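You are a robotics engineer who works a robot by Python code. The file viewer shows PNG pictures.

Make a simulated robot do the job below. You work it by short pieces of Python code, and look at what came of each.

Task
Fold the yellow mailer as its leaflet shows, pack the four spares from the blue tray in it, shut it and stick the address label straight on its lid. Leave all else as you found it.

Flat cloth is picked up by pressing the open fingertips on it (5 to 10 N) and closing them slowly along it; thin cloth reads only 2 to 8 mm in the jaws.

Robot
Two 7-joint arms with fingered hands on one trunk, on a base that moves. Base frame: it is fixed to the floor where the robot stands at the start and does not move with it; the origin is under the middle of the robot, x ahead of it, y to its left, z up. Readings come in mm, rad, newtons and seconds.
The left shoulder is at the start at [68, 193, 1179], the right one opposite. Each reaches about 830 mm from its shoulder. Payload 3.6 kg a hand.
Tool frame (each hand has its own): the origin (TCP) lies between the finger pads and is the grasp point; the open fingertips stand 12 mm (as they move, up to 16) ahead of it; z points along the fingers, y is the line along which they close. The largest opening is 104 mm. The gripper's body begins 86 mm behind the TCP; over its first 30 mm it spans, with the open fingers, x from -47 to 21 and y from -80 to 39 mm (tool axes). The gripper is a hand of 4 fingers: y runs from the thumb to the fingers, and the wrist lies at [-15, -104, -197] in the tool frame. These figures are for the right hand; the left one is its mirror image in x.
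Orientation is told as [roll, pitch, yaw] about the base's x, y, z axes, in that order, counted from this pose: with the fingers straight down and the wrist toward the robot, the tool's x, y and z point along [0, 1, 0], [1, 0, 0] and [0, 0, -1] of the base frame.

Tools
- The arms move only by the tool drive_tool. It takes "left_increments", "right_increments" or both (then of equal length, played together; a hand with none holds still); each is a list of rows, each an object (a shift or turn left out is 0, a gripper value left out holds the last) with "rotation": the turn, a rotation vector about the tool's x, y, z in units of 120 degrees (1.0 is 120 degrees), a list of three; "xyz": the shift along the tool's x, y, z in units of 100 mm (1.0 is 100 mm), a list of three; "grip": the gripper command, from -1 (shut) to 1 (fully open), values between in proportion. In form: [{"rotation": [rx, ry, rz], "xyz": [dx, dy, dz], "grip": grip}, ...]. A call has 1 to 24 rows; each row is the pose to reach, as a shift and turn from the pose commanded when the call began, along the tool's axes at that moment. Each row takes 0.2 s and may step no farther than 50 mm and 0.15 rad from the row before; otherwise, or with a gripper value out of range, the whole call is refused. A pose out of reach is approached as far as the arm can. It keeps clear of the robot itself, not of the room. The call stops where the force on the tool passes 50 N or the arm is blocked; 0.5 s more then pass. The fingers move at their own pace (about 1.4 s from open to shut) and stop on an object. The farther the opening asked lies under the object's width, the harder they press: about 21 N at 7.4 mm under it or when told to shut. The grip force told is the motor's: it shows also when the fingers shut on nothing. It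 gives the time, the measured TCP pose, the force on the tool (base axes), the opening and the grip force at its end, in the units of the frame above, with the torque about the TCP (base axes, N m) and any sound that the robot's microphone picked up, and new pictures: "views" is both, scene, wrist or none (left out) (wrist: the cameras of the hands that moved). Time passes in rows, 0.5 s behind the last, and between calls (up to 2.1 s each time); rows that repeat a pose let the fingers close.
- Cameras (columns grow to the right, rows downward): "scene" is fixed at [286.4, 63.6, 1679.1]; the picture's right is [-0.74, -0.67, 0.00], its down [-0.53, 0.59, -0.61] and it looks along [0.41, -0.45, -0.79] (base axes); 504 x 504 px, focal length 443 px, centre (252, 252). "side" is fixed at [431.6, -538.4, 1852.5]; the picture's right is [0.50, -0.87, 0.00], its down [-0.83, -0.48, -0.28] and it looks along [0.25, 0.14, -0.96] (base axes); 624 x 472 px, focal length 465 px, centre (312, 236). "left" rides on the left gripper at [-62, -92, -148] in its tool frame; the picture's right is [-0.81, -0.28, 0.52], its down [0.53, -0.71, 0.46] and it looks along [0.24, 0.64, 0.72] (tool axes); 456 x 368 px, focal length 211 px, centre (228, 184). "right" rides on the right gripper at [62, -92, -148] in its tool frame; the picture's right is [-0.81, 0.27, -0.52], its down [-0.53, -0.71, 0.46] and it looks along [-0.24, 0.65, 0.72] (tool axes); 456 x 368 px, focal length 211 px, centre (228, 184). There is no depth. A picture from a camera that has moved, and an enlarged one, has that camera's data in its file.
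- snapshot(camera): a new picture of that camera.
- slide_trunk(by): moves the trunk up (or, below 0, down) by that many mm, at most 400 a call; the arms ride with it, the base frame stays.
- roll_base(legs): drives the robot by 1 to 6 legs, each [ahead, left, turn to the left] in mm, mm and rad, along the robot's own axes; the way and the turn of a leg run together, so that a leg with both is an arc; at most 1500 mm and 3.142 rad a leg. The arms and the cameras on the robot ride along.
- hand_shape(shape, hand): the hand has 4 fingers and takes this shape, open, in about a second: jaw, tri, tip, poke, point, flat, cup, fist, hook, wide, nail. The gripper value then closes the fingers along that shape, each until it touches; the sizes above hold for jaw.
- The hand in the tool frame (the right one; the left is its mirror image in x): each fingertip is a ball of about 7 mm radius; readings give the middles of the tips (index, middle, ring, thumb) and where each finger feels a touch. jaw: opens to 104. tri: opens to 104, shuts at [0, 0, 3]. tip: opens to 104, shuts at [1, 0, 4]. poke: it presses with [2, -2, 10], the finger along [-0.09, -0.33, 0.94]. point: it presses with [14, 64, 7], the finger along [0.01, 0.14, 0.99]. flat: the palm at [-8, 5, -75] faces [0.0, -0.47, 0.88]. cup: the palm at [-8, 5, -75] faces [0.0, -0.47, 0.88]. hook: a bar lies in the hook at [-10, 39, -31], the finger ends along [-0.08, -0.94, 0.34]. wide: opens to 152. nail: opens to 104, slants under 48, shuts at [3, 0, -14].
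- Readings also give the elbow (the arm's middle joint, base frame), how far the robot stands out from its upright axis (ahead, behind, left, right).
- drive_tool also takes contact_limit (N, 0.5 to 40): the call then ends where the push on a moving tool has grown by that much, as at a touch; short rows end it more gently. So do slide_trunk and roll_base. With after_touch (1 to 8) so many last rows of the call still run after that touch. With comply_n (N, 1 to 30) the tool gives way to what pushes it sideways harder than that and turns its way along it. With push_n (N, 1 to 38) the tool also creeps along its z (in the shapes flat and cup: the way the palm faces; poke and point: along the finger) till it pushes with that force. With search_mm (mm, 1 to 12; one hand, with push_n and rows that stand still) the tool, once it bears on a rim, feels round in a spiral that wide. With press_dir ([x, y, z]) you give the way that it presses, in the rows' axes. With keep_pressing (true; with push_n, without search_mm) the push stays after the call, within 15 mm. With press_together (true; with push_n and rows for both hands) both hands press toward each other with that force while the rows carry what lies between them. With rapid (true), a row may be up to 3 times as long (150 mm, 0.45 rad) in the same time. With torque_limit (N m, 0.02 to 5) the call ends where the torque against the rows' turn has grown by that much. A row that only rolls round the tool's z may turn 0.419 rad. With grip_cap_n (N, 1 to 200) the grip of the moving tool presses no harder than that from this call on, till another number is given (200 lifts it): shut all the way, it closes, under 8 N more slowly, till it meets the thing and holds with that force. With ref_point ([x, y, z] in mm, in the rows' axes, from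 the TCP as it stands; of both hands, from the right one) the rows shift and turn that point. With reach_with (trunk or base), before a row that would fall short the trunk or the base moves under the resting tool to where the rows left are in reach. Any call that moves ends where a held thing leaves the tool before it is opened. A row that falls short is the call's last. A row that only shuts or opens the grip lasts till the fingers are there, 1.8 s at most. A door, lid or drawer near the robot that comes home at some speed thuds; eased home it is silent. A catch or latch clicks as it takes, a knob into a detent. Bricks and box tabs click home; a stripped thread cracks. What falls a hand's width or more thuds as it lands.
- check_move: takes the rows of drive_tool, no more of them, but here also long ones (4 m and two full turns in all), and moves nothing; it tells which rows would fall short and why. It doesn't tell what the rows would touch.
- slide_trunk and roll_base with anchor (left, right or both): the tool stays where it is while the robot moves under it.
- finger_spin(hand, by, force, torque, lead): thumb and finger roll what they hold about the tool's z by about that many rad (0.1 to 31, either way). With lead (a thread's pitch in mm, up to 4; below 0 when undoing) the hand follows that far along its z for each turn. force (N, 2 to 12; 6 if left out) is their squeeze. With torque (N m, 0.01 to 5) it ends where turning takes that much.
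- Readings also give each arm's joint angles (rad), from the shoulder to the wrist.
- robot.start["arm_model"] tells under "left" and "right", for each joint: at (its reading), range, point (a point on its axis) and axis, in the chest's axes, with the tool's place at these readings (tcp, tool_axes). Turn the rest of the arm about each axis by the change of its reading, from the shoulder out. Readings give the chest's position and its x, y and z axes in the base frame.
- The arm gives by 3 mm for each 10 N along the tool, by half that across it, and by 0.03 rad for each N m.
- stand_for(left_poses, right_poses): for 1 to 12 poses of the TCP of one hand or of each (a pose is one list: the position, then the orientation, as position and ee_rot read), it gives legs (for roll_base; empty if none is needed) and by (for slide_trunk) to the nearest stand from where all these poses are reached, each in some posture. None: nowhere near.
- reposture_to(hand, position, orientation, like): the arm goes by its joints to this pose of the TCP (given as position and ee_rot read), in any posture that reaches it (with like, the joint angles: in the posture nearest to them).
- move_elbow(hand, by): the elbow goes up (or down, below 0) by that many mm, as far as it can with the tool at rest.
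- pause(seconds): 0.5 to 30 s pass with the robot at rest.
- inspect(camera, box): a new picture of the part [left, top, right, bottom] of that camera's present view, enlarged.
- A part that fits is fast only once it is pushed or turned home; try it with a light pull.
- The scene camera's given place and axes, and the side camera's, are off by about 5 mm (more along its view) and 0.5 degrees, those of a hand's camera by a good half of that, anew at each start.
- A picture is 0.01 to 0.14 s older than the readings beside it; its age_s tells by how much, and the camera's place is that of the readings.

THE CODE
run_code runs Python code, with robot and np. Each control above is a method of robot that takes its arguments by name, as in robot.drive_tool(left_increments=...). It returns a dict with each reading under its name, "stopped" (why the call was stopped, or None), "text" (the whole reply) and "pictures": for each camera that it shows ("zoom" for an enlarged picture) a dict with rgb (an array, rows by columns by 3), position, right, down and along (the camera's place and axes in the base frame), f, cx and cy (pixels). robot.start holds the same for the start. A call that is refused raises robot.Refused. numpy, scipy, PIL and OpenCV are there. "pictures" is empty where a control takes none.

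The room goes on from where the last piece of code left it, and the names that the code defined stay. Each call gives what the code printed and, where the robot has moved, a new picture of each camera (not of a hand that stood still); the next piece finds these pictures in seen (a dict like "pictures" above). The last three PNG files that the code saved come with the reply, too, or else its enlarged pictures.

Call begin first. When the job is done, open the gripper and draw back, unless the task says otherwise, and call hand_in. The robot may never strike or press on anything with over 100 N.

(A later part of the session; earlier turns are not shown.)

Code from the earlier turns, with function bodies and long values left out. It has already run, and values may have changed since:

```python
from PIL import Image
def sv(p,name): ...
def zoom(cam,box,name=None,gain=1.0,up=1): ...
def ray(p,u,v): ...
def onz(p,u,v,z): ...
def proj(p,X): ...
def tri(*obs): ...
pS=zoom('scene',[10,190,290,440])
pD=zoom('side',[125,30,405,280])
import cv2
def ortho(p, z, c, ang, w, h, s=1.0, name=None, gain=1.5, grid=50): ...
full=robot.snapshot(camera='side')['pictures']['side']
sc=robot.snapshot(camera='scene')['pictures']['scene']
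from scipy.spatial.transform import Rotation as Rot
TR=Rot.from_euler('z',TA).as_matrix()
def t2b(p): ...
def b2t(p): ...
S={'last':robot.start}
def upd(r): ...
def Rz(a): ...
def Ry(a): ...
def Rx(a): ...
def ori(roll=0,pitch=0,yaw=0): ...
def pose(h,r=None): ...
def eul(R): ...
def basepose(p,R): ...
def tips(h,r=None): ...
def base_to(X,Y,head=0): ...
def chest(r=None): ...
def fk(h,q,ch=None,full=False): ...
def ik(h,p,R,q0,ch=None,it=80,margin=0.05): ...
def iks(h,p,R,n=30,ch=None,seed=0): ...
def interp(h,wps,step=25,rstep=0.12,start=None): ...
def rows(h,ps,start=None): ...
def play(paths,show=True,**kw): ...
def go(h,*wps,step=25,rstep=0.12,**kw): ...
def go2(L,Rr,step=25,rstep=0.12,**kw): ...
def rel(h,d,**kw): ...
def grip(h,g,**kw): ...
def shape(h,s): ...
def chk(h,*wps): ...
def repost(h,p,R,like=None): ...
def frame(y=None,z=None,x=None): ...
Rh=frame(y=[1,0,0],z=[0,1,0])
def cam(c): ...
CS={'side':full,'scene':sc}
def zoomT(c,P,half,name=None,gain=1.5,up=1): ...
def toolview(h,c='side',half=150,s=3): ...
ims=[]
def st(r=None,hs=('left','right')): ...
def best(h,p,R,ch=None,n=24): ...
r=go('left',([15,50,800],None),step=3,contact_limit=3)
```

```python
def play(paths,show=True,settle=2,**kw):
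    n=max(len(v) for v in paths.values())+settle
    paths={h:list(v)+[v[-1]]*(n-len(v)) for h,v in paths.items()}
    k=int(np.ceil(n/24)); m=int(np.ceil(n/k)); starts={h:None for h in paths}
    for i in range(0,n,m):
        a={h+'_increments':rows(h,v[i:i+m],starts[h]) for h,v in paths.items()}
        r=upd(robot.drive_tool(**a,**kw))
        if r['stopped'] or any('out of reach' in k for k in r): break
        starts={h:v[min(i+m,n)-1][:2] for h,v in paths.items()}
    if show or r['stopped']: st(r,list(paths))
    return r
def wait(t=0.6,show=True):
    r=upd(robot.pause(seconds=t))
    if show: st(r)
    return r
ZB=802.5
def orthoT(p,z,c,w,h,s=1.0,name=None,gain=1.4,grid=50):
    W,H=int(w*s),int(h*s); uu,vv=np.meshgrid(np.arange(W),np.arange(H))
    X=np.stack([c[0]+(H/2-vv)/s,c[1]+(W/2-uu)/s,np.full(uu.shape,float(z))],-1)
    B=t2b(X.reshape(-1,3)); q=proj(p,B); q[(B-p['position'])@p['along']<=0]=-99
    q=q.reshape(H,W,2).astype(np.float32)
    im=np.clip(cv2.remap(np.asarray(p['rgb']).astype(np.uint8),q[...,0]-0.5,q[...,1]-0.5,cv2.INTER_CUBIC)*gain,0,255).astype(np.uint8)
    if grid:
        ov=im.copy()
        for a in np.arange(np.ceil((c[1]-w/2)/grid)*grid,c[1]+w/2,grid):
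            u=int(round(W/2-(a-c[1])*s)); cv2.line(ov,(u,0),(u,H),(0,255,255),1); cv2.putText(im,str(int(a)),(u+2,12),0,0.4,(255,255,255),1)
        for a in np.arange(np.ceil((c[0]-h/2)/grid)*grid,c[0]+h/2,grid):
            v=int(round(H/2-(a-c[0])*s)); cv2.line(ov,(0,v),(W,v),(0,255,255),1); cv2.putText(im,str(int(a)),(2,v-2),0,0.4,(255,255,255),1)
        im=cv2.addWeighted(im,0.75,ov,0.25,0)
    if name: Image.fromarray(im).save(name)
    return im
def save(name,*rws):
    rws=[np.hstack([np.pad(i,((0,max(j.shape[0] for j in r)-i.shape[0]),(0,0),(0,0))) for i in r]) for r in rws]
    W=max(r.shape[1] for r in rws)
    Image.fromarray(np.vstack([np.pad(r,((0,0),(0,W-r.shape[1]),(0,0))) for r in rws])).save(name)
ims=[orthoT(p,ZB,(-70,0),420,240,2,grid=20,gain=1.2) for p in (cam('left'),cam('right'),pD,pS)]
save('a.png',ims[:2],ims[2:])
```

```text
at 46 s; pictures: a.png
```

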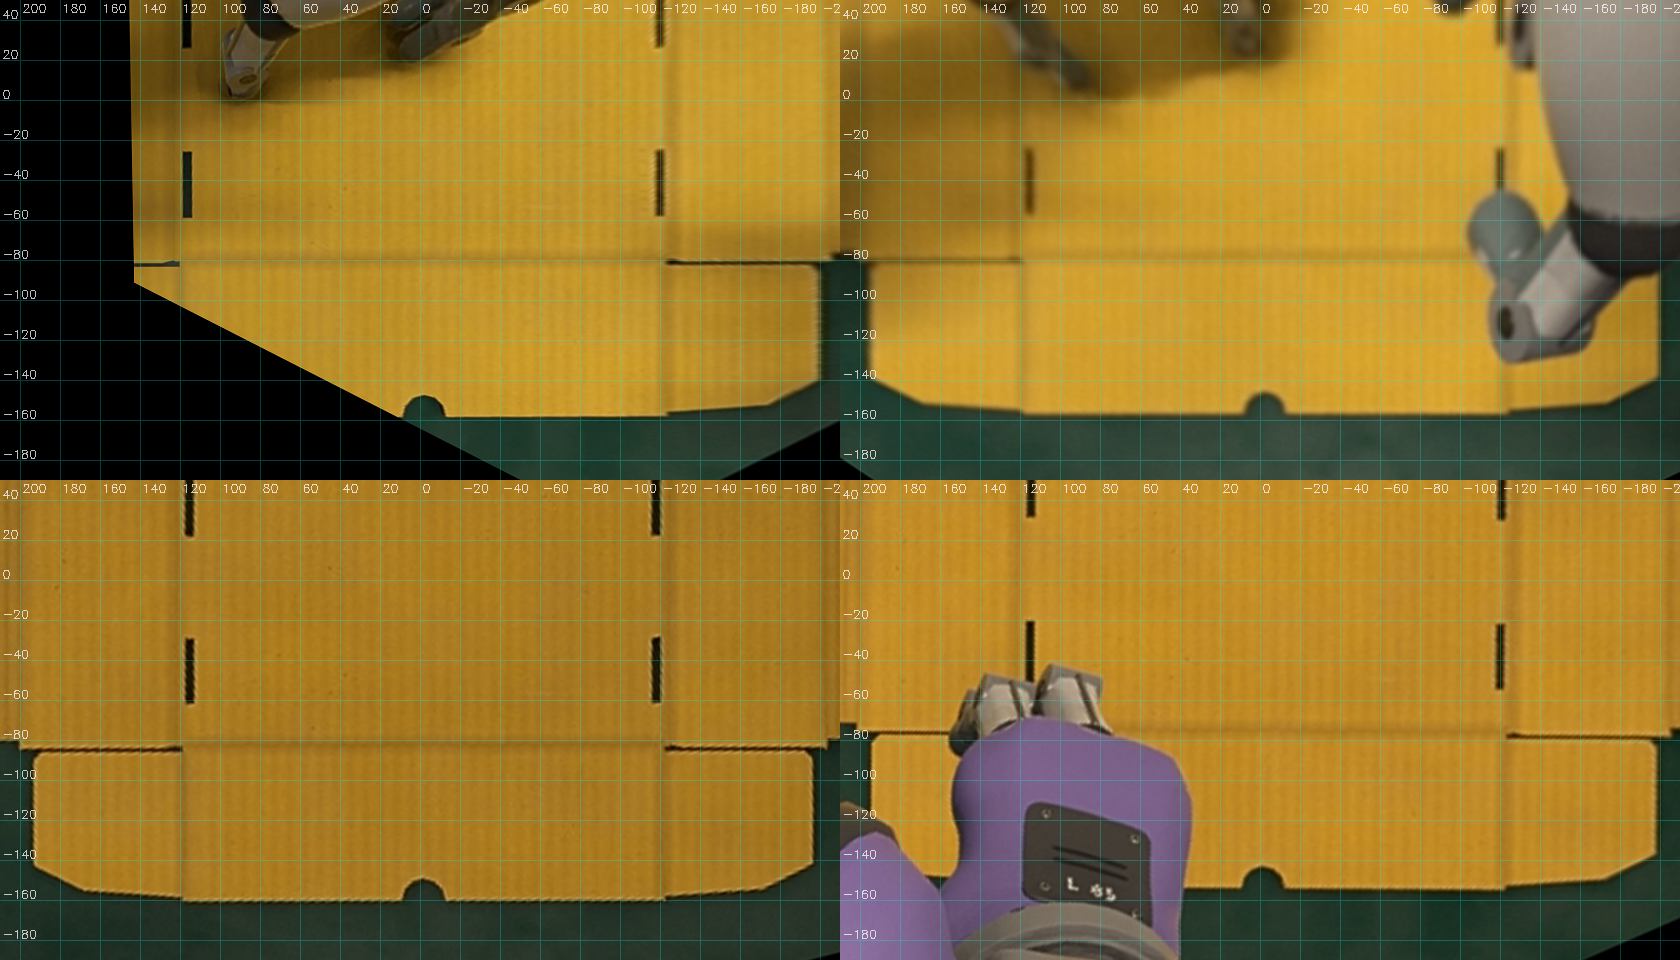

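```python
CORR={'side':TR@np.array([-1,-3,9.]),'scene':TR@np.array([-4,0,0.])}
def fix(p,c):
    p=dict(p)
    if c in CORR: p['position']=np.array(p['position'])+CORR[c]
    return p
_z=zoom
def zoom(c,box,name=None,gain=1.0,up=1): return fix(_z(c,box,name,gain,up),c)
def cam(c): return fix(robot.snapshot(camera=c)['pictures'][c],c)
CS={'side':fix(full,'side'),'scene':fix(sc,'scene')}
ims=[orthoT(p,ZB,(0,0),600,360,1.5,grid=20,gain=1.2) for p in (fix(pD,'side'),fix(pS,'scene'))]
save('a.png',ims[:1],ims[1:])
rel('left',[0,0,8])
r=upd(robot.slide_trunk(by=60,anchor='both')); st(); print(chest())
r=go('left',([20,55,822],None)); r=go('left',([20,55,800],None),step=2,contact_limit=4)
rel('left',[0,0,-1.5]); wait(1)
Rn=ori(0,-6,0)
go('right',([-120,-70,880],Rn),([-148,-70,815],Rn))
print(tips('right'))
```

```text
L p [ 15.7  49.  821.8] e [ -0.1   0.1 -74.9] F [ 0.1 -0.1  0.2] op 68.0 gf 0.1 q [ 1.37  0.29 -1.05  1.41  1.15 -1.12 -0.45] 
L p [ 13.9  47.1 821.6] e [ -0.2   0.1 -74.9] F [ 0.1 -0.4  0.5] op 67.8 gf 0.0 q [ 1.22  0.21 -1.1   1.14  1.21 -0.97 -0.65] 
R p [-129.6 -101.   972.1] e [17.5 -1.5 10. ] F [ 0.3 -0.5 -0.2] op 41.9 gf 0.1 q [ 0.96  1.5  -0.97  2.39  0.9  -0.71  1.02] 
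(array([-480.54,  107.13, 1255.3 ]), array([[ 0.94, -0.  ,  0.34],
       [ 0.  ,  1.  ,  0.  ],
       [-0.34,  0.  ,  0.94]]))
L p [ 21.3  57.  821.5] e [ -0.1   0.1 -74.9] F [-0.3  0.1  0. ] op 67.8 gf 0.0 q [ 1.22  0.21 -1.09  1.12  1.23 -0.97 -0.69] 
L p [ 20.6  54.4 817.1] e [  0.1  -0.1 -74.9] F [0.5 0.6 1.2] op 67.2 gf 0.0 q [ 1.21  0.2  -1.09  1.09  1.23 -0.96 -0.71] {'touch': [None, [7.5, 39.7, 11.5], None, None]}
  stopped: stopped in row 7 (left hand): the force on the tool changed by as much as was asked; the commanded pose now lies on the row's line, as far along as the tool got 
L p [ 20.4  54.9 816.6] e [  0.2  -0.3 -74.9] F [ 0.3 -0.5  3.4] op 67.6 gf 0.0 q [ 1.21  0.2  -1.09  1.09  1.23 -0.96 -0.71] {'touch': [None, [9.4, 40.8, 11.9], None, None]}
L p [ 20.6  54.6 816.6] e [  0.1  -0.3 -75.1] F [-0.4  0.3  3.8] op 67.5 gf 0.1 q [ 1.21  0.2  -1.08  1.09  1.24 -0.96 -0.72] {'touch': [None, [9.0, 40.7, 12.2], None, None]}
R p [-130.  -100.8  973.6] e [17.6 -1.6 10.1] F [-0.1  0.   0.1] op 41.9 gf 0.0 q [ 0.96  1.5  -0.97  2.39  0.9  -0.71  1.02] 
R p [-151.5  -68.8  813.5] e [ 0.2 -6.1  0.1] F [-0.1  0.3 -0.4] op 41.6 gf 0.0 q [ 0.66  1.02 -1.18  2.26 -0.12 -1.18  1.42] 
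[[-125.31  -67.5   830.29]
 [-160.39  -78.33  859.28]
 [-164.17  -94.66  867.47]
 [-181.92  -68.66  825.52]]
at 55 s; pictures: scene, right, left, side, a.png
```

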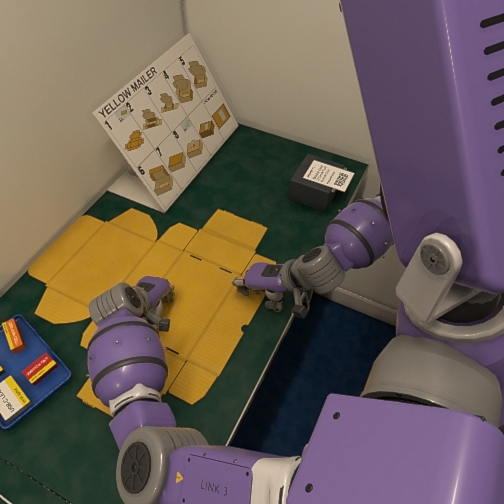

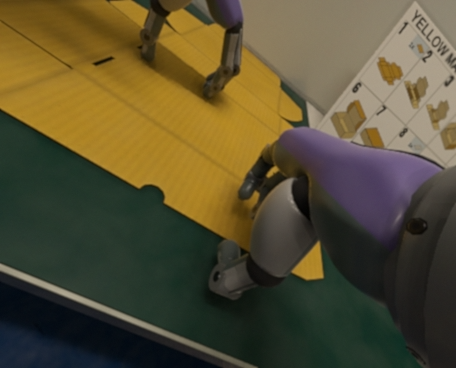

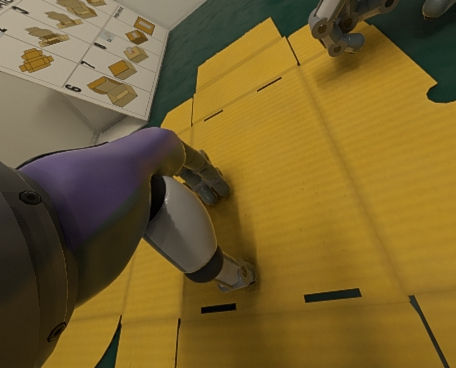

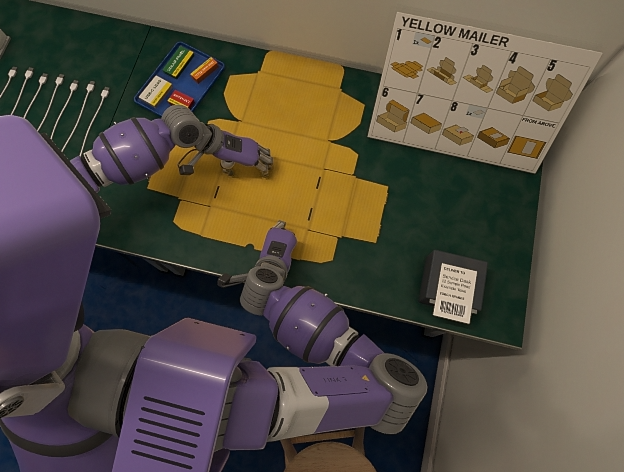

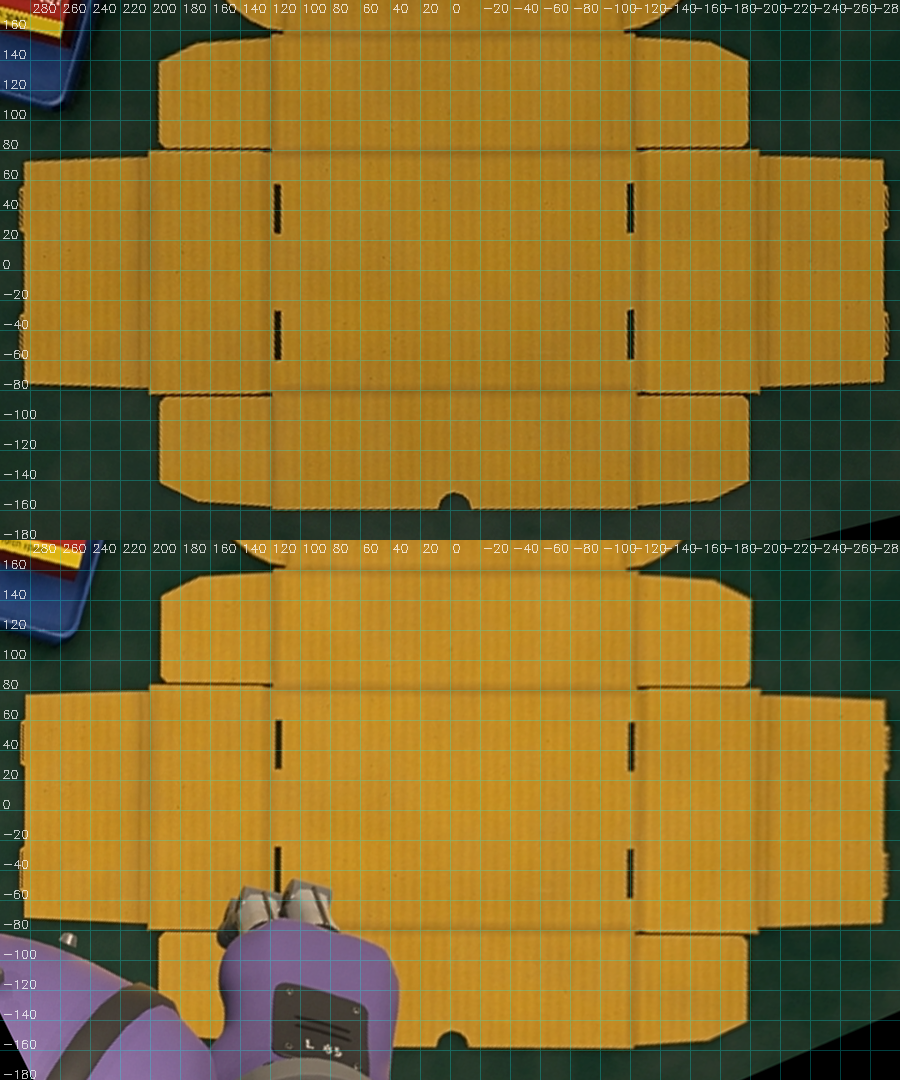

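```python
rel('left',[0,0,-1.5])
r=go('right',([-146,-70,806],Rn))
r=go('right',([-146,-70,785],Rn),step=1.5,contact_limit=2)
wait(1); print(tips('right'))
t=tips('right')[3]
zoomT('right',t,50,'a.png'); zoomT('scene',t,70,'b.png');
```

```text
L p [ 21.1  55.2 815. ] e [  0.1  -0.5 -74.9] F [-0.2  0.3  7.3] op 67.4 gf 0.0 q [ 1.21  0.2  -1.08  1.09  1.23 -0.96 -0.71] {'touch': [None, [8.2, 39.5, 12.4], None, [-4.0, -46.9, 11.4]]}
R p [-142.8  -71.   806.7] e [-0.5 -5.9  0.1] F [ 0.3 -0.1 -0.6] op 41.6 gf 0.0 q [ 0.67  1.   -1.18  2.22 -0.11 -1.17  1.4 ] 
R p [-144.5  -71.7  795.5] e [-0.1 -5.7 -0.1] F [-0.8  0.3 -0.7] op 41.6 gf 0.1 q [ 0.65  1.   -1.18  2.19 -0.12 -1.14  1.42] 
  stopped: stopped in row 10 (right hand): the force on the tool changed by as much as was asked; the commanded pose now lies on the row's line, as far along as the tool got 
L p [ 21.5  55.  815.1] e [  0.2  -0.5 -74.9] F [0.5 0.  1.4] op 67.9 gf 0.1 q [ 1.21  0.2  -1.08  1.09  1.23 -0.96 -0.71] {'touch': [None, None, None, [-4.1, -47.4, 11.0]]}
R p [-144.4  -71.7  795.4] e [-0.1 -5.7 -0.1] F [-0.4 -0.3  0.1] op 41.6 gf 0.1 q [ 0.65  1.   -1.18  2.19 -0.13 -1.14  1.42] 
[[-118.1   -70.4   811.98]
 [-152.98  -81.    841.3 ]
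 [-156.73  -97.28  849.6 ]
 [-174.52  -69.04  807.38]]
at 60 s; pictures: scene, right, side, a.png, b.png
```

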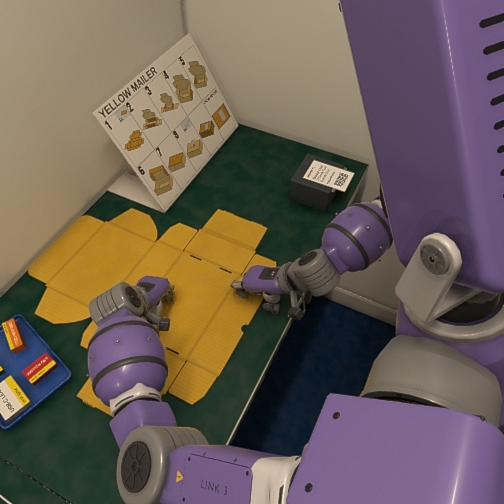

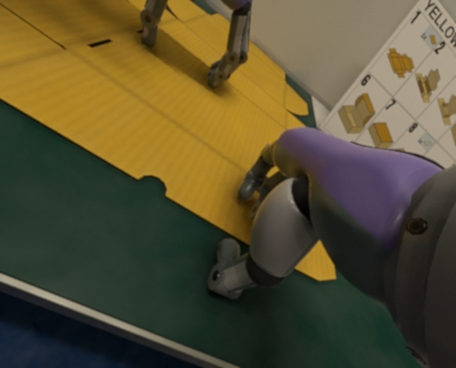

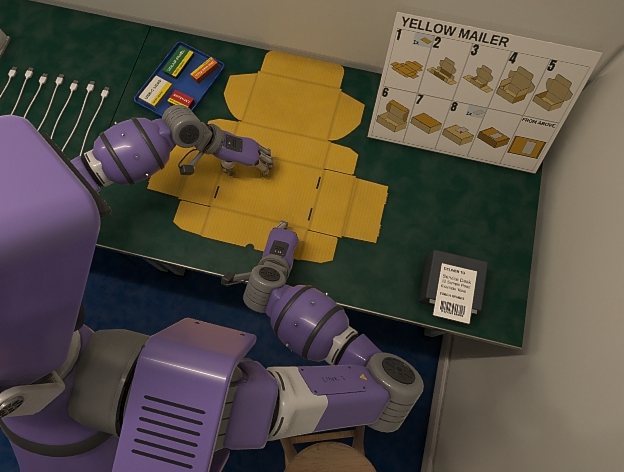

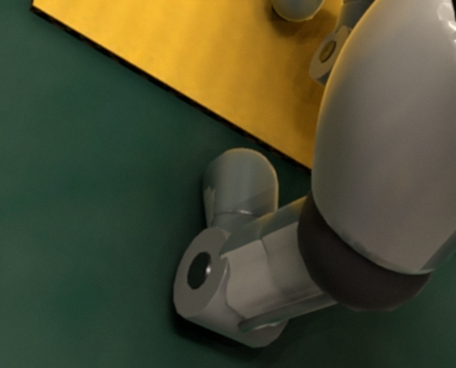

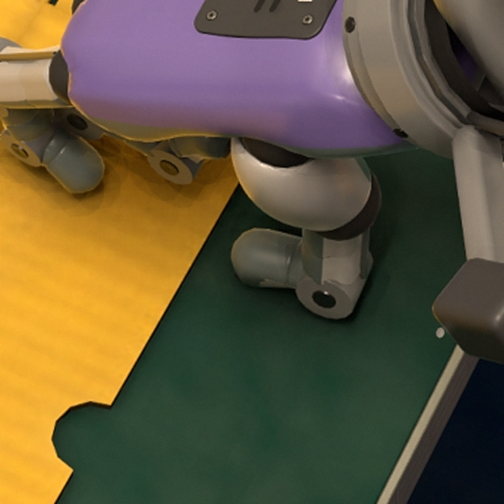

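```python
def hold(h,n=8,k=6):
    r=upd(robot.drive_tool(**{h+'_increments':[{}]*k},push_n=n,keep_pressing=True)); st(r,[h]); return r
hold('left',8)
r=upd(robot.drive_tool(right_increments=[{}]*5,push_n=2)); st()
for i in range(4):
    p,R=pose('right')
    r=go('right',(p+[5,0,0],R),step=2,push_n=2,show=False); st(); print(tips('right')[[0,3]].ravel())
t=tips('right')[3]
zoomT('right',t,50,'a.png'); zoomT('scene',t,70,'b.png');
```

```text
L p [ 23.1  54.7 814.9] e [  0.2  -0.1 -74.8] F [-0.1  0.6  8.1] op 62.2 gf 3.2 q [ 1.21  0.2  -1.08  1.08  1.23 -0.96 -0.71] {'touch': [[-10.1, 36.5, 11.4], [8.1, 38.3, 12.1], None, [-4.8, -43.3, 12.1]]}
  stopped: None {'left_still pressing with': 8}
L p [ 23.8  53.5 814.5] e [  0.2  -0.2 -74.8] F [-0.1  0.6  7.4] op 65.2 gf 0.5 q [ 1.21  0.2  -1.08  1.08  1.23 -0.96 -0.72] {'touch': [None, [8.8, 40.3, 12.2], None, [-4.4, -44.8, 11.0]]}
R p [-144.8  -71.7  795.3] e [-0.1 -5.6 -0. ] F [0.  0.4 2.4] op 41.6 gf 0.2 q [ 0.65  1.   -1.18  2.19 -0.12 -1.14  1.41] {'touch': [None, None, None, [-2.2, -30.8, -7.0]]}
  stopped: None {'left_still pressing with': 8}
L p [ 23.8  53.3 814.4] e [  0.2  -0.2 -74.8] F [-0.2 -0.7  6.8] op 65.2 gf 0.8 q [ 1.21  0.2  -1.08  1.08  1.23 -0.96 -0.72] {'touch': [[-9.7, 44.9, 12.0], [7.7, 39.1, 11.3], None, [-4.0, -45.2, 11.4]]}
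R p [-140.1  -71.1  796.3] e [-0.1 -5.6 -0. ] F [-0.7 -0.4  1.6] op 42.0 gf 0.0 q [ 0.66  0.99 -1.18  2.18 -0.11 -1.13  1.4 ] {'touch': [None, None, None, [-2.7, -31.4, -7.4]]}
  stopped: None {'left_still pressing with': 8}
[-113.77  -69.82  812.85 -170.41  -70.22  808.39]
L p [ 23.8  53.3 814.4] e [  0.2  -0.2 -74.8] F [-0.1 -0.4  7.4] op 65.3 gf 1.3 q [ 1.21  0.2  -1.08  1.08  1.23 -0.96 -0.72] {'touch': [[-10.1, 43.8, 11.9], [8.1, 38.8, 11.4], None, [-3.7, -45.1, 10.9]]}
R p [-134.4  -71.6  796.2] e [-0.1 -5.7  0.1] F [-0.6  0.3  1.6] op 42.0 gf 0.1 q [ 0.67  0.98 -1.17  2.16 -0.1  -1.13  1.4 ] {'touch': [None, None, None, [-2.6, -31.2, -6.4]]}
  stopped: None {'left_still pressing with': 8}
[-108.12  -70.25  812.8  -164.74  -70.71  808.23]
L p [ 23.7  53.3 814.4] e [  0.2  -0.2 -74.8] F [ 0.5 -0.7  7.9] op 65.6 gf 0.2 q [ 1.21  0.2  -1.08  1.08  1.23 -0.95 -0.72] {'touch': [[-10.0, 44.0, 12.0], [7.4, 39.7, 12.1], None, [-3.7, -45.0, 11.0]]}
R p [-131.5  -71.5  796. ] e [-0.1 -5.6 -0. ] F [-5.1 -0.5  2.6] op 42.1 gf 0.2 q [ 0.68  0.98 -1.17  2.16 -0.08 -1.12  1.39] {'touch': [None, None, None, [-1.0, -25.2, -7.4]]}
  stopped: None {'left_still pressing with': 8}
[-105.14  -70.17  812.55 -162.74  -70.57  806.59]
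L p [ 24.   53.4 814.4] e [  0.3  -0.3 -74.8] F [ 1.1 -0.3  7.9] op 66.4 gf 0.1 q [ 1.21  0.2  -1.08  1.08  1.23 -0.95 -0.72] {'touch': [[-9.7, 44.1, 12.3], [6.9, 39.9, 12.6], None, [-3.3, -46.3, 10.9]]}
R p [-127.6  -72.9  796.5] e [-0.1 -5.4  0.1] F [-5.2 -1.4  1.5] op 42.1 gf 0.0 q [ 0.68  0.98 -1.17  2.14 -0.07 -1.12  1.38] {'touch': [None, None, None, [-3.3, -25.4, -6.8]]}
  stopped: None {'left_still pressing with': 8}
[-101.23  -71.53  812.97 -158.06  -71.84  808.46]
at 68 s; pictures: scene, right, side, a.png, b.png
```

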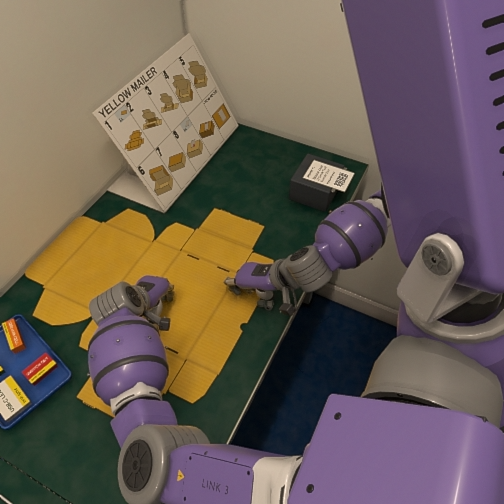

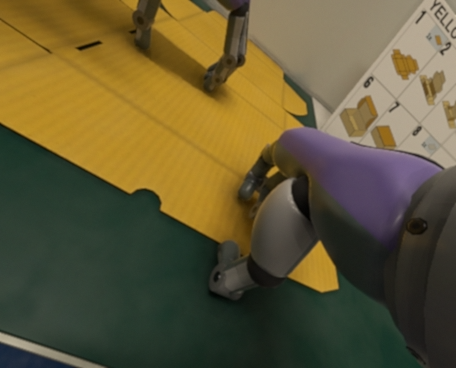

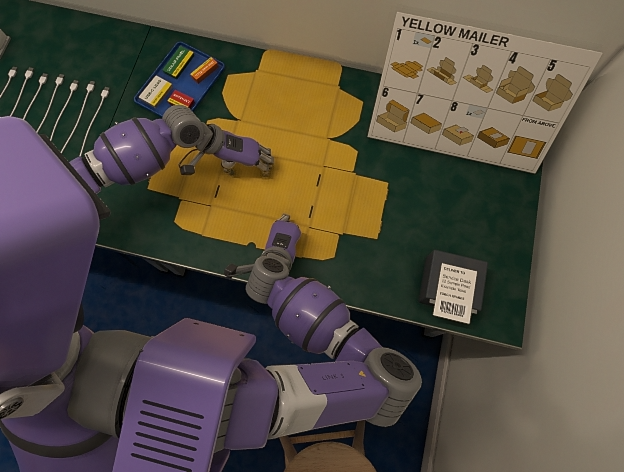

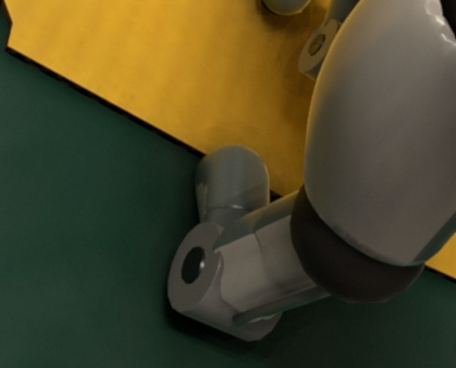

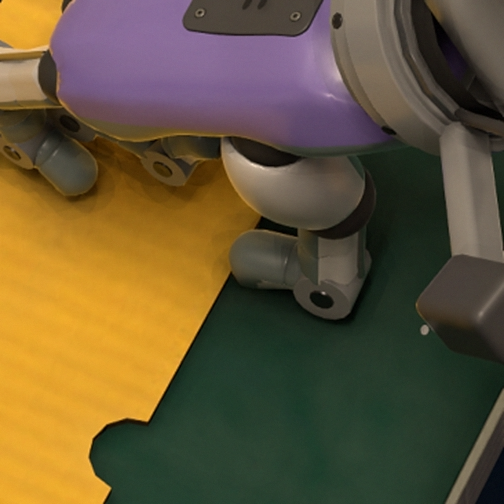

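```python
for i in range(3):
    p,R=pose('right')
    r=go('right',(p+[0.5,0,3],R),step=1,show=True); print(tips('right')[[0,3]].ravel())
t=tips('right')[3]
zoomT('right',t,50,'a.png'); zoomT('scene',t,70,'b.png');
```

```text
R p [-126.3  -73.   798.2] e [-0.2 -5.4  0.1] F [-4.6 -1.1 -0.3] op 41.8 gf 0.1 q [ 0.69  0.98 -1.16  2.15 -0.07 -1.12  1.37] {'touch': [None, None, None, [-1.8, -23.2, -6.8]]}
  stopped: None {'left_still pressing with': 8}
[ -99.9   -71.56  814.67 -156.73  -71.87  810.16]
R p [-123.1  -71.6  801.1] e [-0.1 -5.7 -0.2] F [-1.7 -0.2 -0.3] op 41.8 gf 0.1 q [ 0.69  0.98 -1.16  2.15 -0.06 -1.13  1.37] 
  stopped: None {'left_still pressing with': 8}
[ -96.78  -70.32  817.7  -151.91  -67.55  813.27]
R p [-123.6  -71.3  805.4] e [-0.1 -5.7 -0.2] F [ 0.3 -0.  -0.3] op 41.6 gf 0.1 q [ 0.7   0.98 -1.16  2.16 -0.05 -1.13  1.36] 
  stopped: None {'left_still pressing with': 8}
[ -97.33  -70.06  822.   -154.28  -69.09  817.69]
at 73 s; pictures: scene, right, side, a.png, b.png
```

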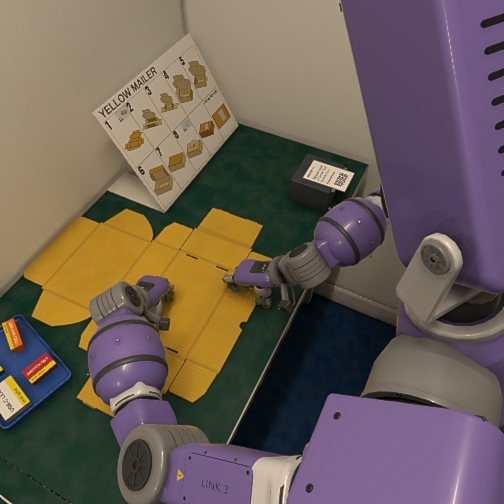

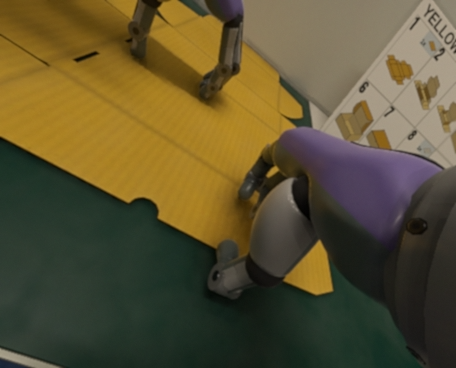

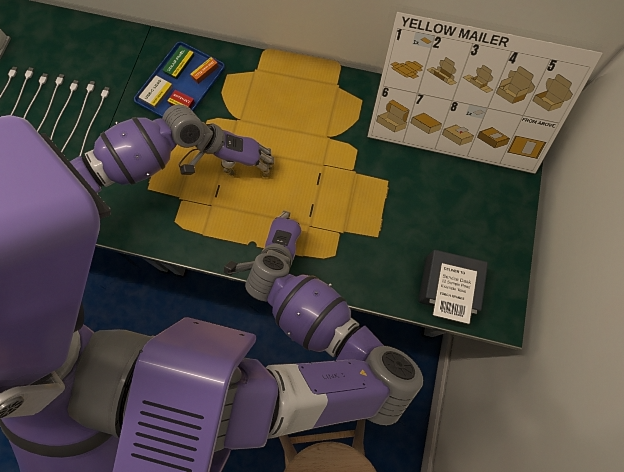

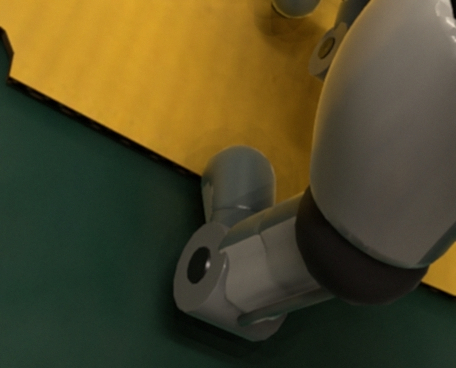

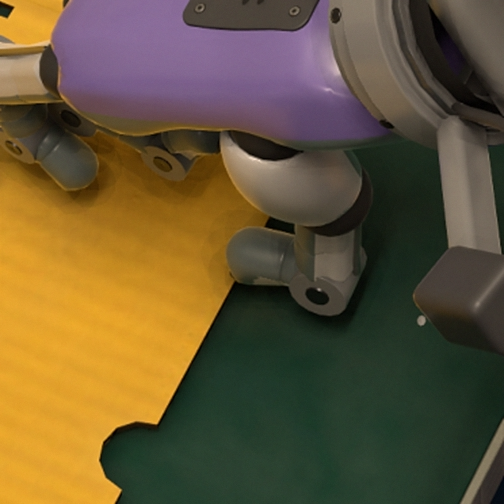

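```python
rel('right',[-10,0,60]); 
p,R=pose('left'); go('left',(p+[0,0,40],R))
im=orthoT(fix(pD,'side'),ZB,(150,-150),330,500,2.4,'a.png',grid=10,gain=1.4)
im=orthoT(fix(pS,'scene'),ZB,(150,-150),330,500,2.4,'b.png',grid=10,gain=1.3)
```

```text
R p [-132.5  -71.2  866.1] e [-0.1 -5.9 -0. ] F [ 0.2 -0.2  0.3] op 41.6 gf 0.0 q [ 0.74  1.05 -1.09  2.36  0.06 -1.27  1.32] 
  stopped: None {'left_still pressing with': 8}
L p [ 23.9  53.6 832.2] e [  0.2  -0.5 -74.9] F [-0.8  0.  -0.4] op 66.5 gf 0.0 q [ 1.22  0.22 -1.07  1.14  1.22 -0.99 -0.67] 
  stopped: stopped in row 3 (left hand): the held thing left the tool; the commanded pose is now the measured one
at 75 s; pictures: scene, right, left, side, a.png, b.png
```

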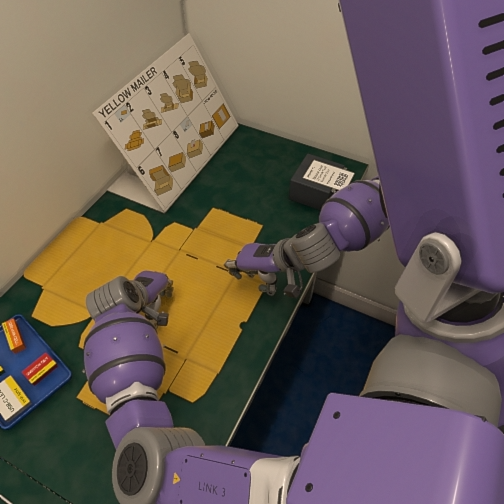

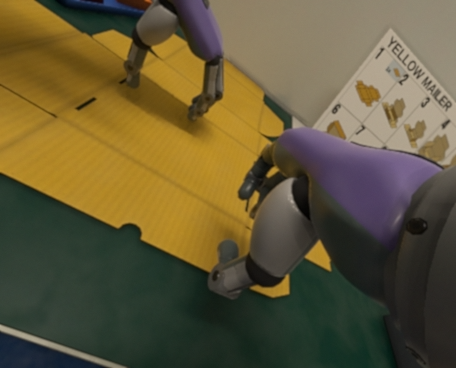

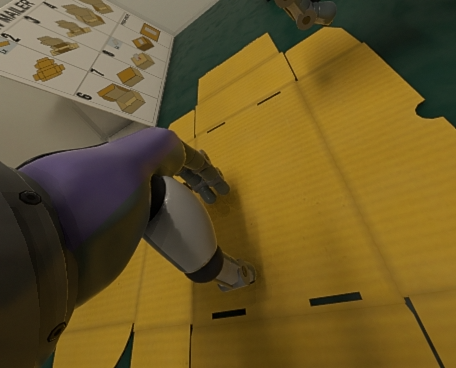

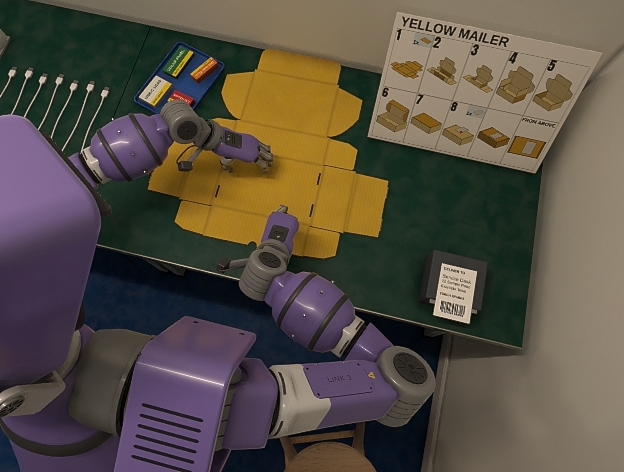

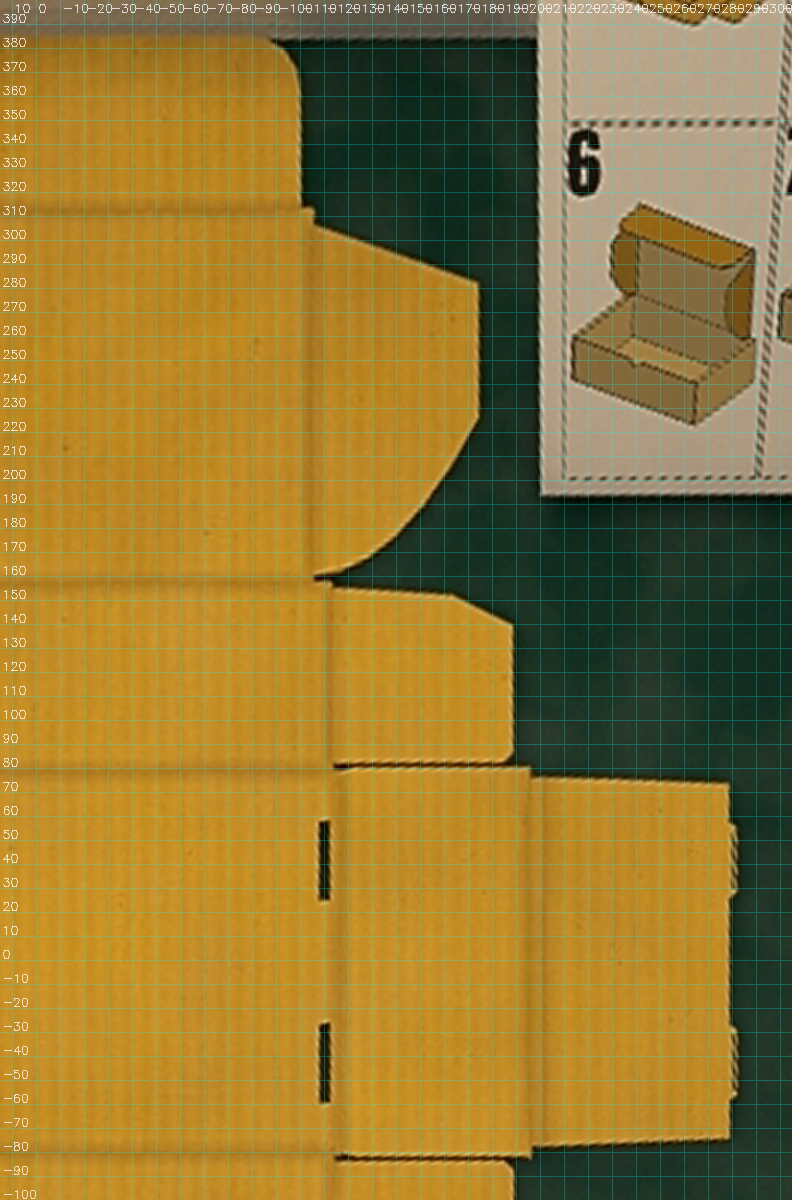

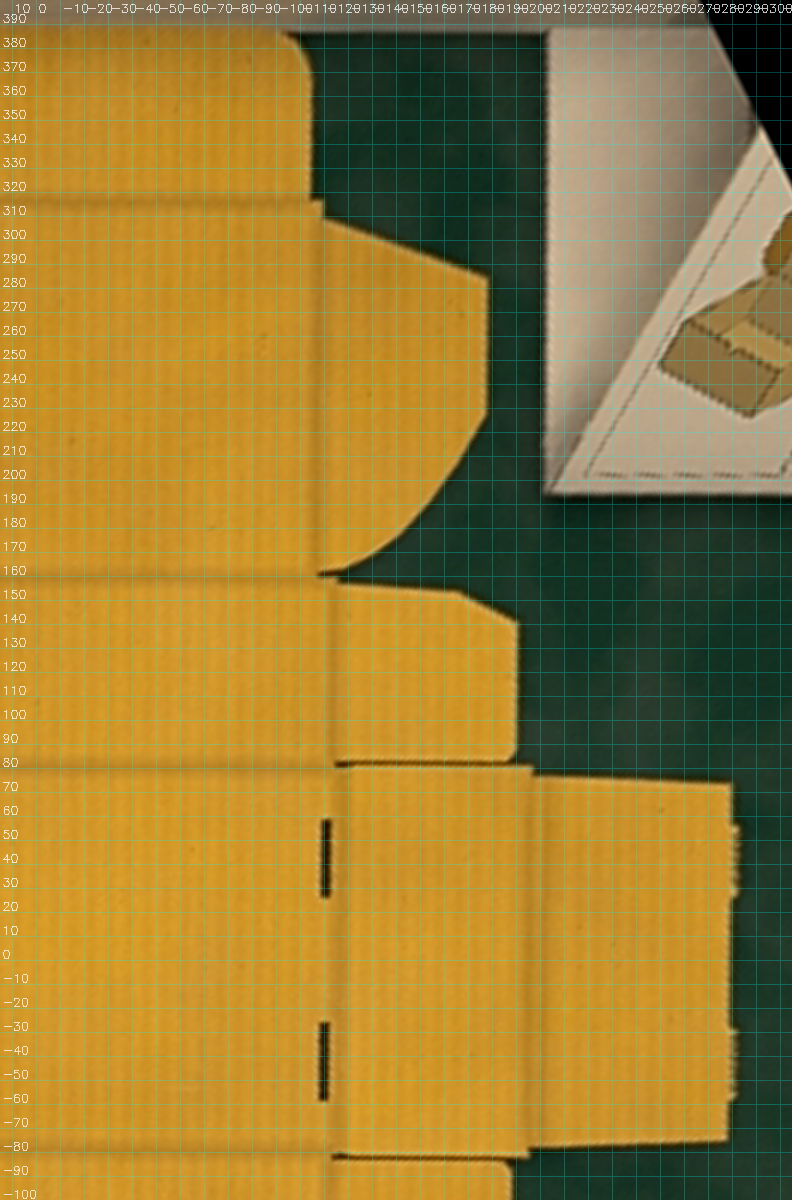

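```python
def Tm(R=np.eye(3),t=(0,0,0)):
    M=np.eye(4);M[:3,:3]=R;M[:3,3]=t;return M
def hinge(pt,ax,deg):
    R=Rot.from_rotvec(np.array(ax,float)*np.radians(deg)).as_matrix(); pt=np.array(pt,float); return Tm(R,pt-R@pt)
BX=dict(x=0,y=-2.5,yaw=0,f=0,b=0,l=0,t=0,wL=0,wR=0,eFL=0,eFR=0,eBL=0,eBR=0,sL=0,sR=0,iL=0,iR=0,pitch=0)
def panels(B):
    W=Tm(Rz(B['yaw']),(B['x'],B['y'],ZB-0.7)); P={}
    def add(n,M,poly): 
        a=np.c_[np.array(poly,float),np.zeros(len(poly)),np.ones(len(poly))]; P[n]=((a@M.T)[:,:3],M)
    add('base',W,[(-80,-124),(-80,124),(80,124),(80,-124)])
    F=W@hinge((-80,0,0),(0,1,0),B['f']); K=W@hinge((80,0,0),(0,-1,0),B['b'])
    add('f',F,[(-80,121),(-158,121),(-158,10.5),(-150.5,7.5),(-147.5,0),(-150.5,-7.5),(-158,-10.5),(-158,-121),(-80,-121)])
    add('b',K,[(80,121),(158,121),(158,-121),(80,-121)])
    L=K@hinge((158,0,0),(0,-1,0),B['l']); add('l',L,[(158,113),(312,113),(312,-113),(158,-113)])
    add('t',L@hinge((312,0,0),(0,-1,0),B['t']),[(312,108),(365,108),(379,102),(385,88),(385,-88),(379,-102),(365,-108),(312,-108)])
    for n,s in(('L',1),('R',-1)):
        m=lambda pl:[(x,y*s) for x,y in pl]
        add('w'+n,L@hinge((0,112*s,0),(s,0,0),B['w'+n]),m([(306,113),(282,182),(226,182),(195,163),(176,146),(165,130),(160,113)]))
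        add('eF'+n,F@hinge((0,120.5*s,0),(s,0,0),B['eF'+n]),m([(-83,121),(-83,192),(-87,196),(-140,196),(-152.5,171),(-156,121)]))
        add('eB'+n,K@hinge((0,120.5*s,0),(s,0,0),B['eB'+n]),m([(83,121),(83,192),(87,196),(140,196),(152.5,171),(156,121)]))
        Sd=W@hinge((0,124*s,0),(s,0,0),B['s'+n]); add('s'+n,Sd,m([(-81,124),(-81,203.5),(81,203.5),(81,124)]))
        I=Sd@hinge((0,203.5*s,0),(s,0,0),B['i'+n]/2)@hinge((0,209*s,0),(s,0,0),B['i'+n]/2)
        add('i'+n,I,m([(-77,209),(-74,286.3),(-58,286.3),(-56,289.6),(-28,289.6),(-26,286.3),(26,286.3),(28,289.6),(56,289.6),(58,286.3),(74,286.3),(77,209)]))
        for k,x0 in(('a',-58),('b',26)): add('slot'+k+n,W,m([(x0,115.8),(x0,120.2),(x0+32,120.2),(x0+32,115.8)]))
    return P
def overlay(p,B=None,up=2,gain=1.4,only=None):
    im=cv2.resize(np.clip(np.asarray(p['rgb'])*float(gain),0,255).astype(np.uint8),None,fx=up,fy=up,interpolation=cv2.INTER_CUBIC)
    for n,(pts,M) in panels(B or BX).items():
        if only is not None and n not in only: continue
        b=t2b(pts)
        if ((b-p['position'])@p['along']).min()<10: continue
        q=(proj(p,b)*up-0.5)*16
        cv2.polylines(im,[q.astype(np.int32)],True,(0,60,255),1,cv2.LINE_AA,4)
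    return im
from scipy import ndimage as ndi, optimize as opt
def edgefield(p,sig=1.0):
    a=np.log(np.asarray(p['rgb']).astype(float)[...,0]+12)
    return ndi.gaussian_filter(a,sig,order=(0,1)),ndi.gaussian_filter(a,sig,order=(1,0))
def samples(B,names):
    P=panels(B); A=[];D=[]
    for n in names:
        pts=P[n][0]; 
        if n.startswith('slot'): continue
        for a,b in zip(pts[:-1],pts[1:]):
            k=max(1,int(round(np.linalg.norm(b-a)/4)))
            A.append(a+(b-a)*((np.arange(k)+.5)/k)[:,None]); D.append(np.tile((b-a)/np.linalg.norm(b-a),(k,1)))
    return np.vstack(A),np.vstack(D)
def score(B,names,pics,fields,cap=0.12):
    A,D=samples(B,names); s=0
    for p,(gx,gy) in zip(pics,fields):
        q=proj(p,t2b(A)); d=proj(p,t2b(A+D))-q; d/=np.linalg.norm(d,axis=1)[:,None]+1e-9
        c=[q[:,1]-.5,q[:,0]-.5]
        g=np.abs(-ndi.map_coordinates(gx,c,order=1)*d[:,1]+ndi.map_coordinates(gy,c,order=1)*d[:,0])
        s+=(np.tanh(g/cap)).mean()
    return s/len(pics)
ALL=['f','t','wL','wR','eFL','eFR','eBL','eBR','sL','sR','iL','iR']
def fit(keys,names,pics,sigs=(4,2,1),B=None):
    B=B if B is not None else BX
    for sg in sigs:
        fs=[edgefield(p,sg) for p in pics]
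        x0=np.array([B[k] for k in keys],float)
        f=lambda x:-score({**B,**dict(zip(keys,x))},names,pics,fs,0.25/sg)
        r=opt.minimize(f,x0,method='Nelder-Mead',options=dict(initial_simplex=np.vstack([x0,x0+np.eye(len(keys))*sg*0.8]),xatol=.05,fatol=1e-4))
        B.update({k:round(float(v),1) for k,v in zip(keys,r.x)})
    print({k:B[k] for k in keys},round(-r.fun,3))
def scan(key,names,pics,lo,hi,set_=True):
    fs=[edgefield(p,1.0) for p in pics]; a=np.arange(lo,hi+.1,1.0)
    s=np.array([score({**BX,key:v},names,pics,fs,0.06) for v in a]); i=s.argmax()
    if set_: BX[key]=float(a[i])
    print(key,a[i],'score',round(s[i],2),'median',round(np.median(s),2))
def views(half=300,c=None):
    c=c if c is not None else [BX['x']+30,BX['y'],ZB+40]
    return [zoomT('side',c,half*1.2),zoomT('scene',c,half)]
def show(pics,name='a.png',up=1.6,**k): save(name,[overlay(p,up=up,**k) for p in pics])
pics=views(340,[100,0,ZB]); BX['yaw']=2
fit(['x','y','yaw'],ALL,pics); show(pics)
```

```text
{'x': 6.5, 'y': -2.4, 'yaw': 1.6} 0.508
at 75 s; pictures: a.png
```

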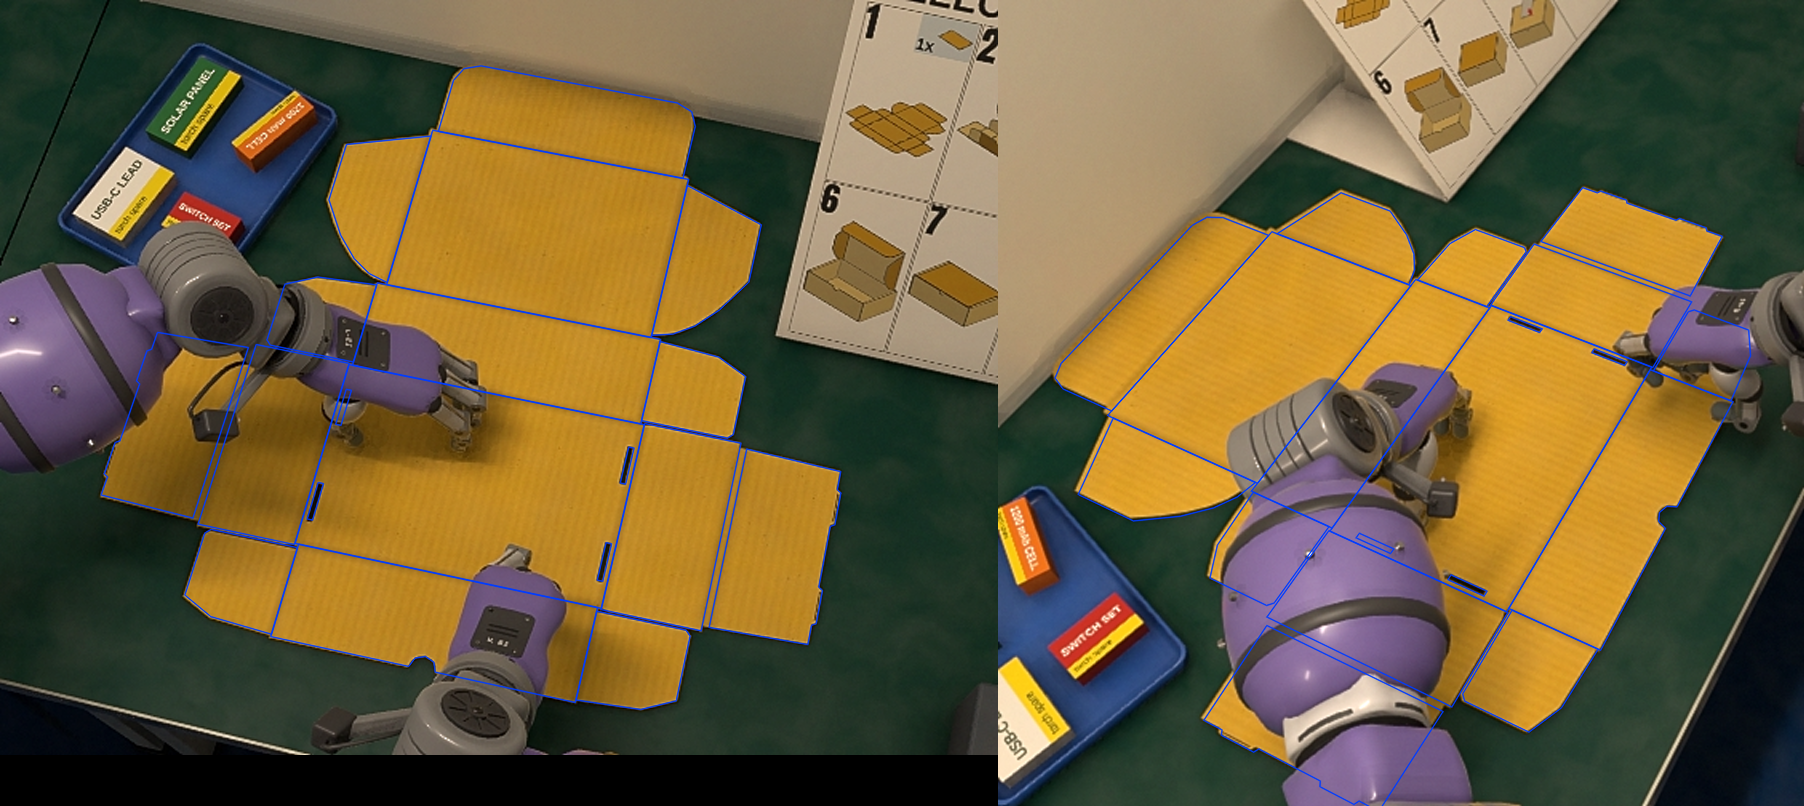

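```python
go2([([-120,150,930],ori(0,0,-60))],[([-130,-230,950],ori(0,0,50))],step=35)
r=base_to(-640,118); st()
r=upd(robot.slide_trunk(by=-60,anchor='both')); st(); print(chest())
save('a.png',[orthoT(cam(c),801,(-220,0),700,160,1.5,grid=20) for c in('side',)],[orthoT(cam(c),801,(-220,0),700,160,1.5,grid=20) for c in('left',)],[orthoT(cam(c),801,(-220,0),700,160,1.5,grid=20) for c in('right',)])
```

```text
L p [-119.5  148.8  929.9] e [  0.2  -0.1 -59.8] F [ 0.1 -0.   0.4] op 66.5 gf 0.1 q [ 1.02  0.74 -0.96  2.18  0.93 -1.2   0.12] 
R p [-129.1 -233.   952.2] e [ 0.1 -0.2 50. ] F [ 0.1 -0.   0. ] op 41.6 gf 0.1 q [ 0.96  1.64 -0.98  1.99  1.93 -0.67 -0.77] 
base [-517.24  105.92    0.  ] 0.11363514561072258 stopped in leg 1: the robot was blocked (the scanner: something stands in the base's way); the commanded pose is now the measured one
L p [-129.8  150.5  930. ] e [  0.1   0.  -59.6] F [-0.5  0.1 -0.4] op 66.5 gf 0.1 q [ 1.02  0.74 -0.96  2.18  0.93 -1.2   0.12] 
R p [-139.9 -232.   950.1] e [ 0.  -0.1 49.8] F [-0.3  0.4 -0.2] op 41.6 gf 0.0 q [ 0.96  1.64 -0.98  1.99  1.93 -0.67 -0.77] 
  stopped: stopped in leg 1: the robot was blocked (the scanner: something stands in the base's way); the commanded pose is now the measured one 
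L p [-129.3  150.2  929.5] e [  0.2  -0.1 -59.6] F [ 0.6  0.2 -0.3] op 66.5 gf 0.1 q [ 1.22  0.73 -0.85  2.33  1.03 -1.39  0.22] 
R p [-140.  -232.5  952.6] e [ 0.  -0.2 49.8] F [-0.5  1.1  0.2] op 41.6 gf 0.1 q [ 1.1   1.8  -0.87  2.1   2.06 -0.74 -0.76] 
(array([-468.95,  108.44, 1189.  ]), array([[ 0.89, -0.  ,  0.46],
       [ 0.  ,  1.  ,  0.  ],
       [-0.46,  0.  ,  0.89]]))
at 81 s; pictures: scene, right, left, side, a.png
```

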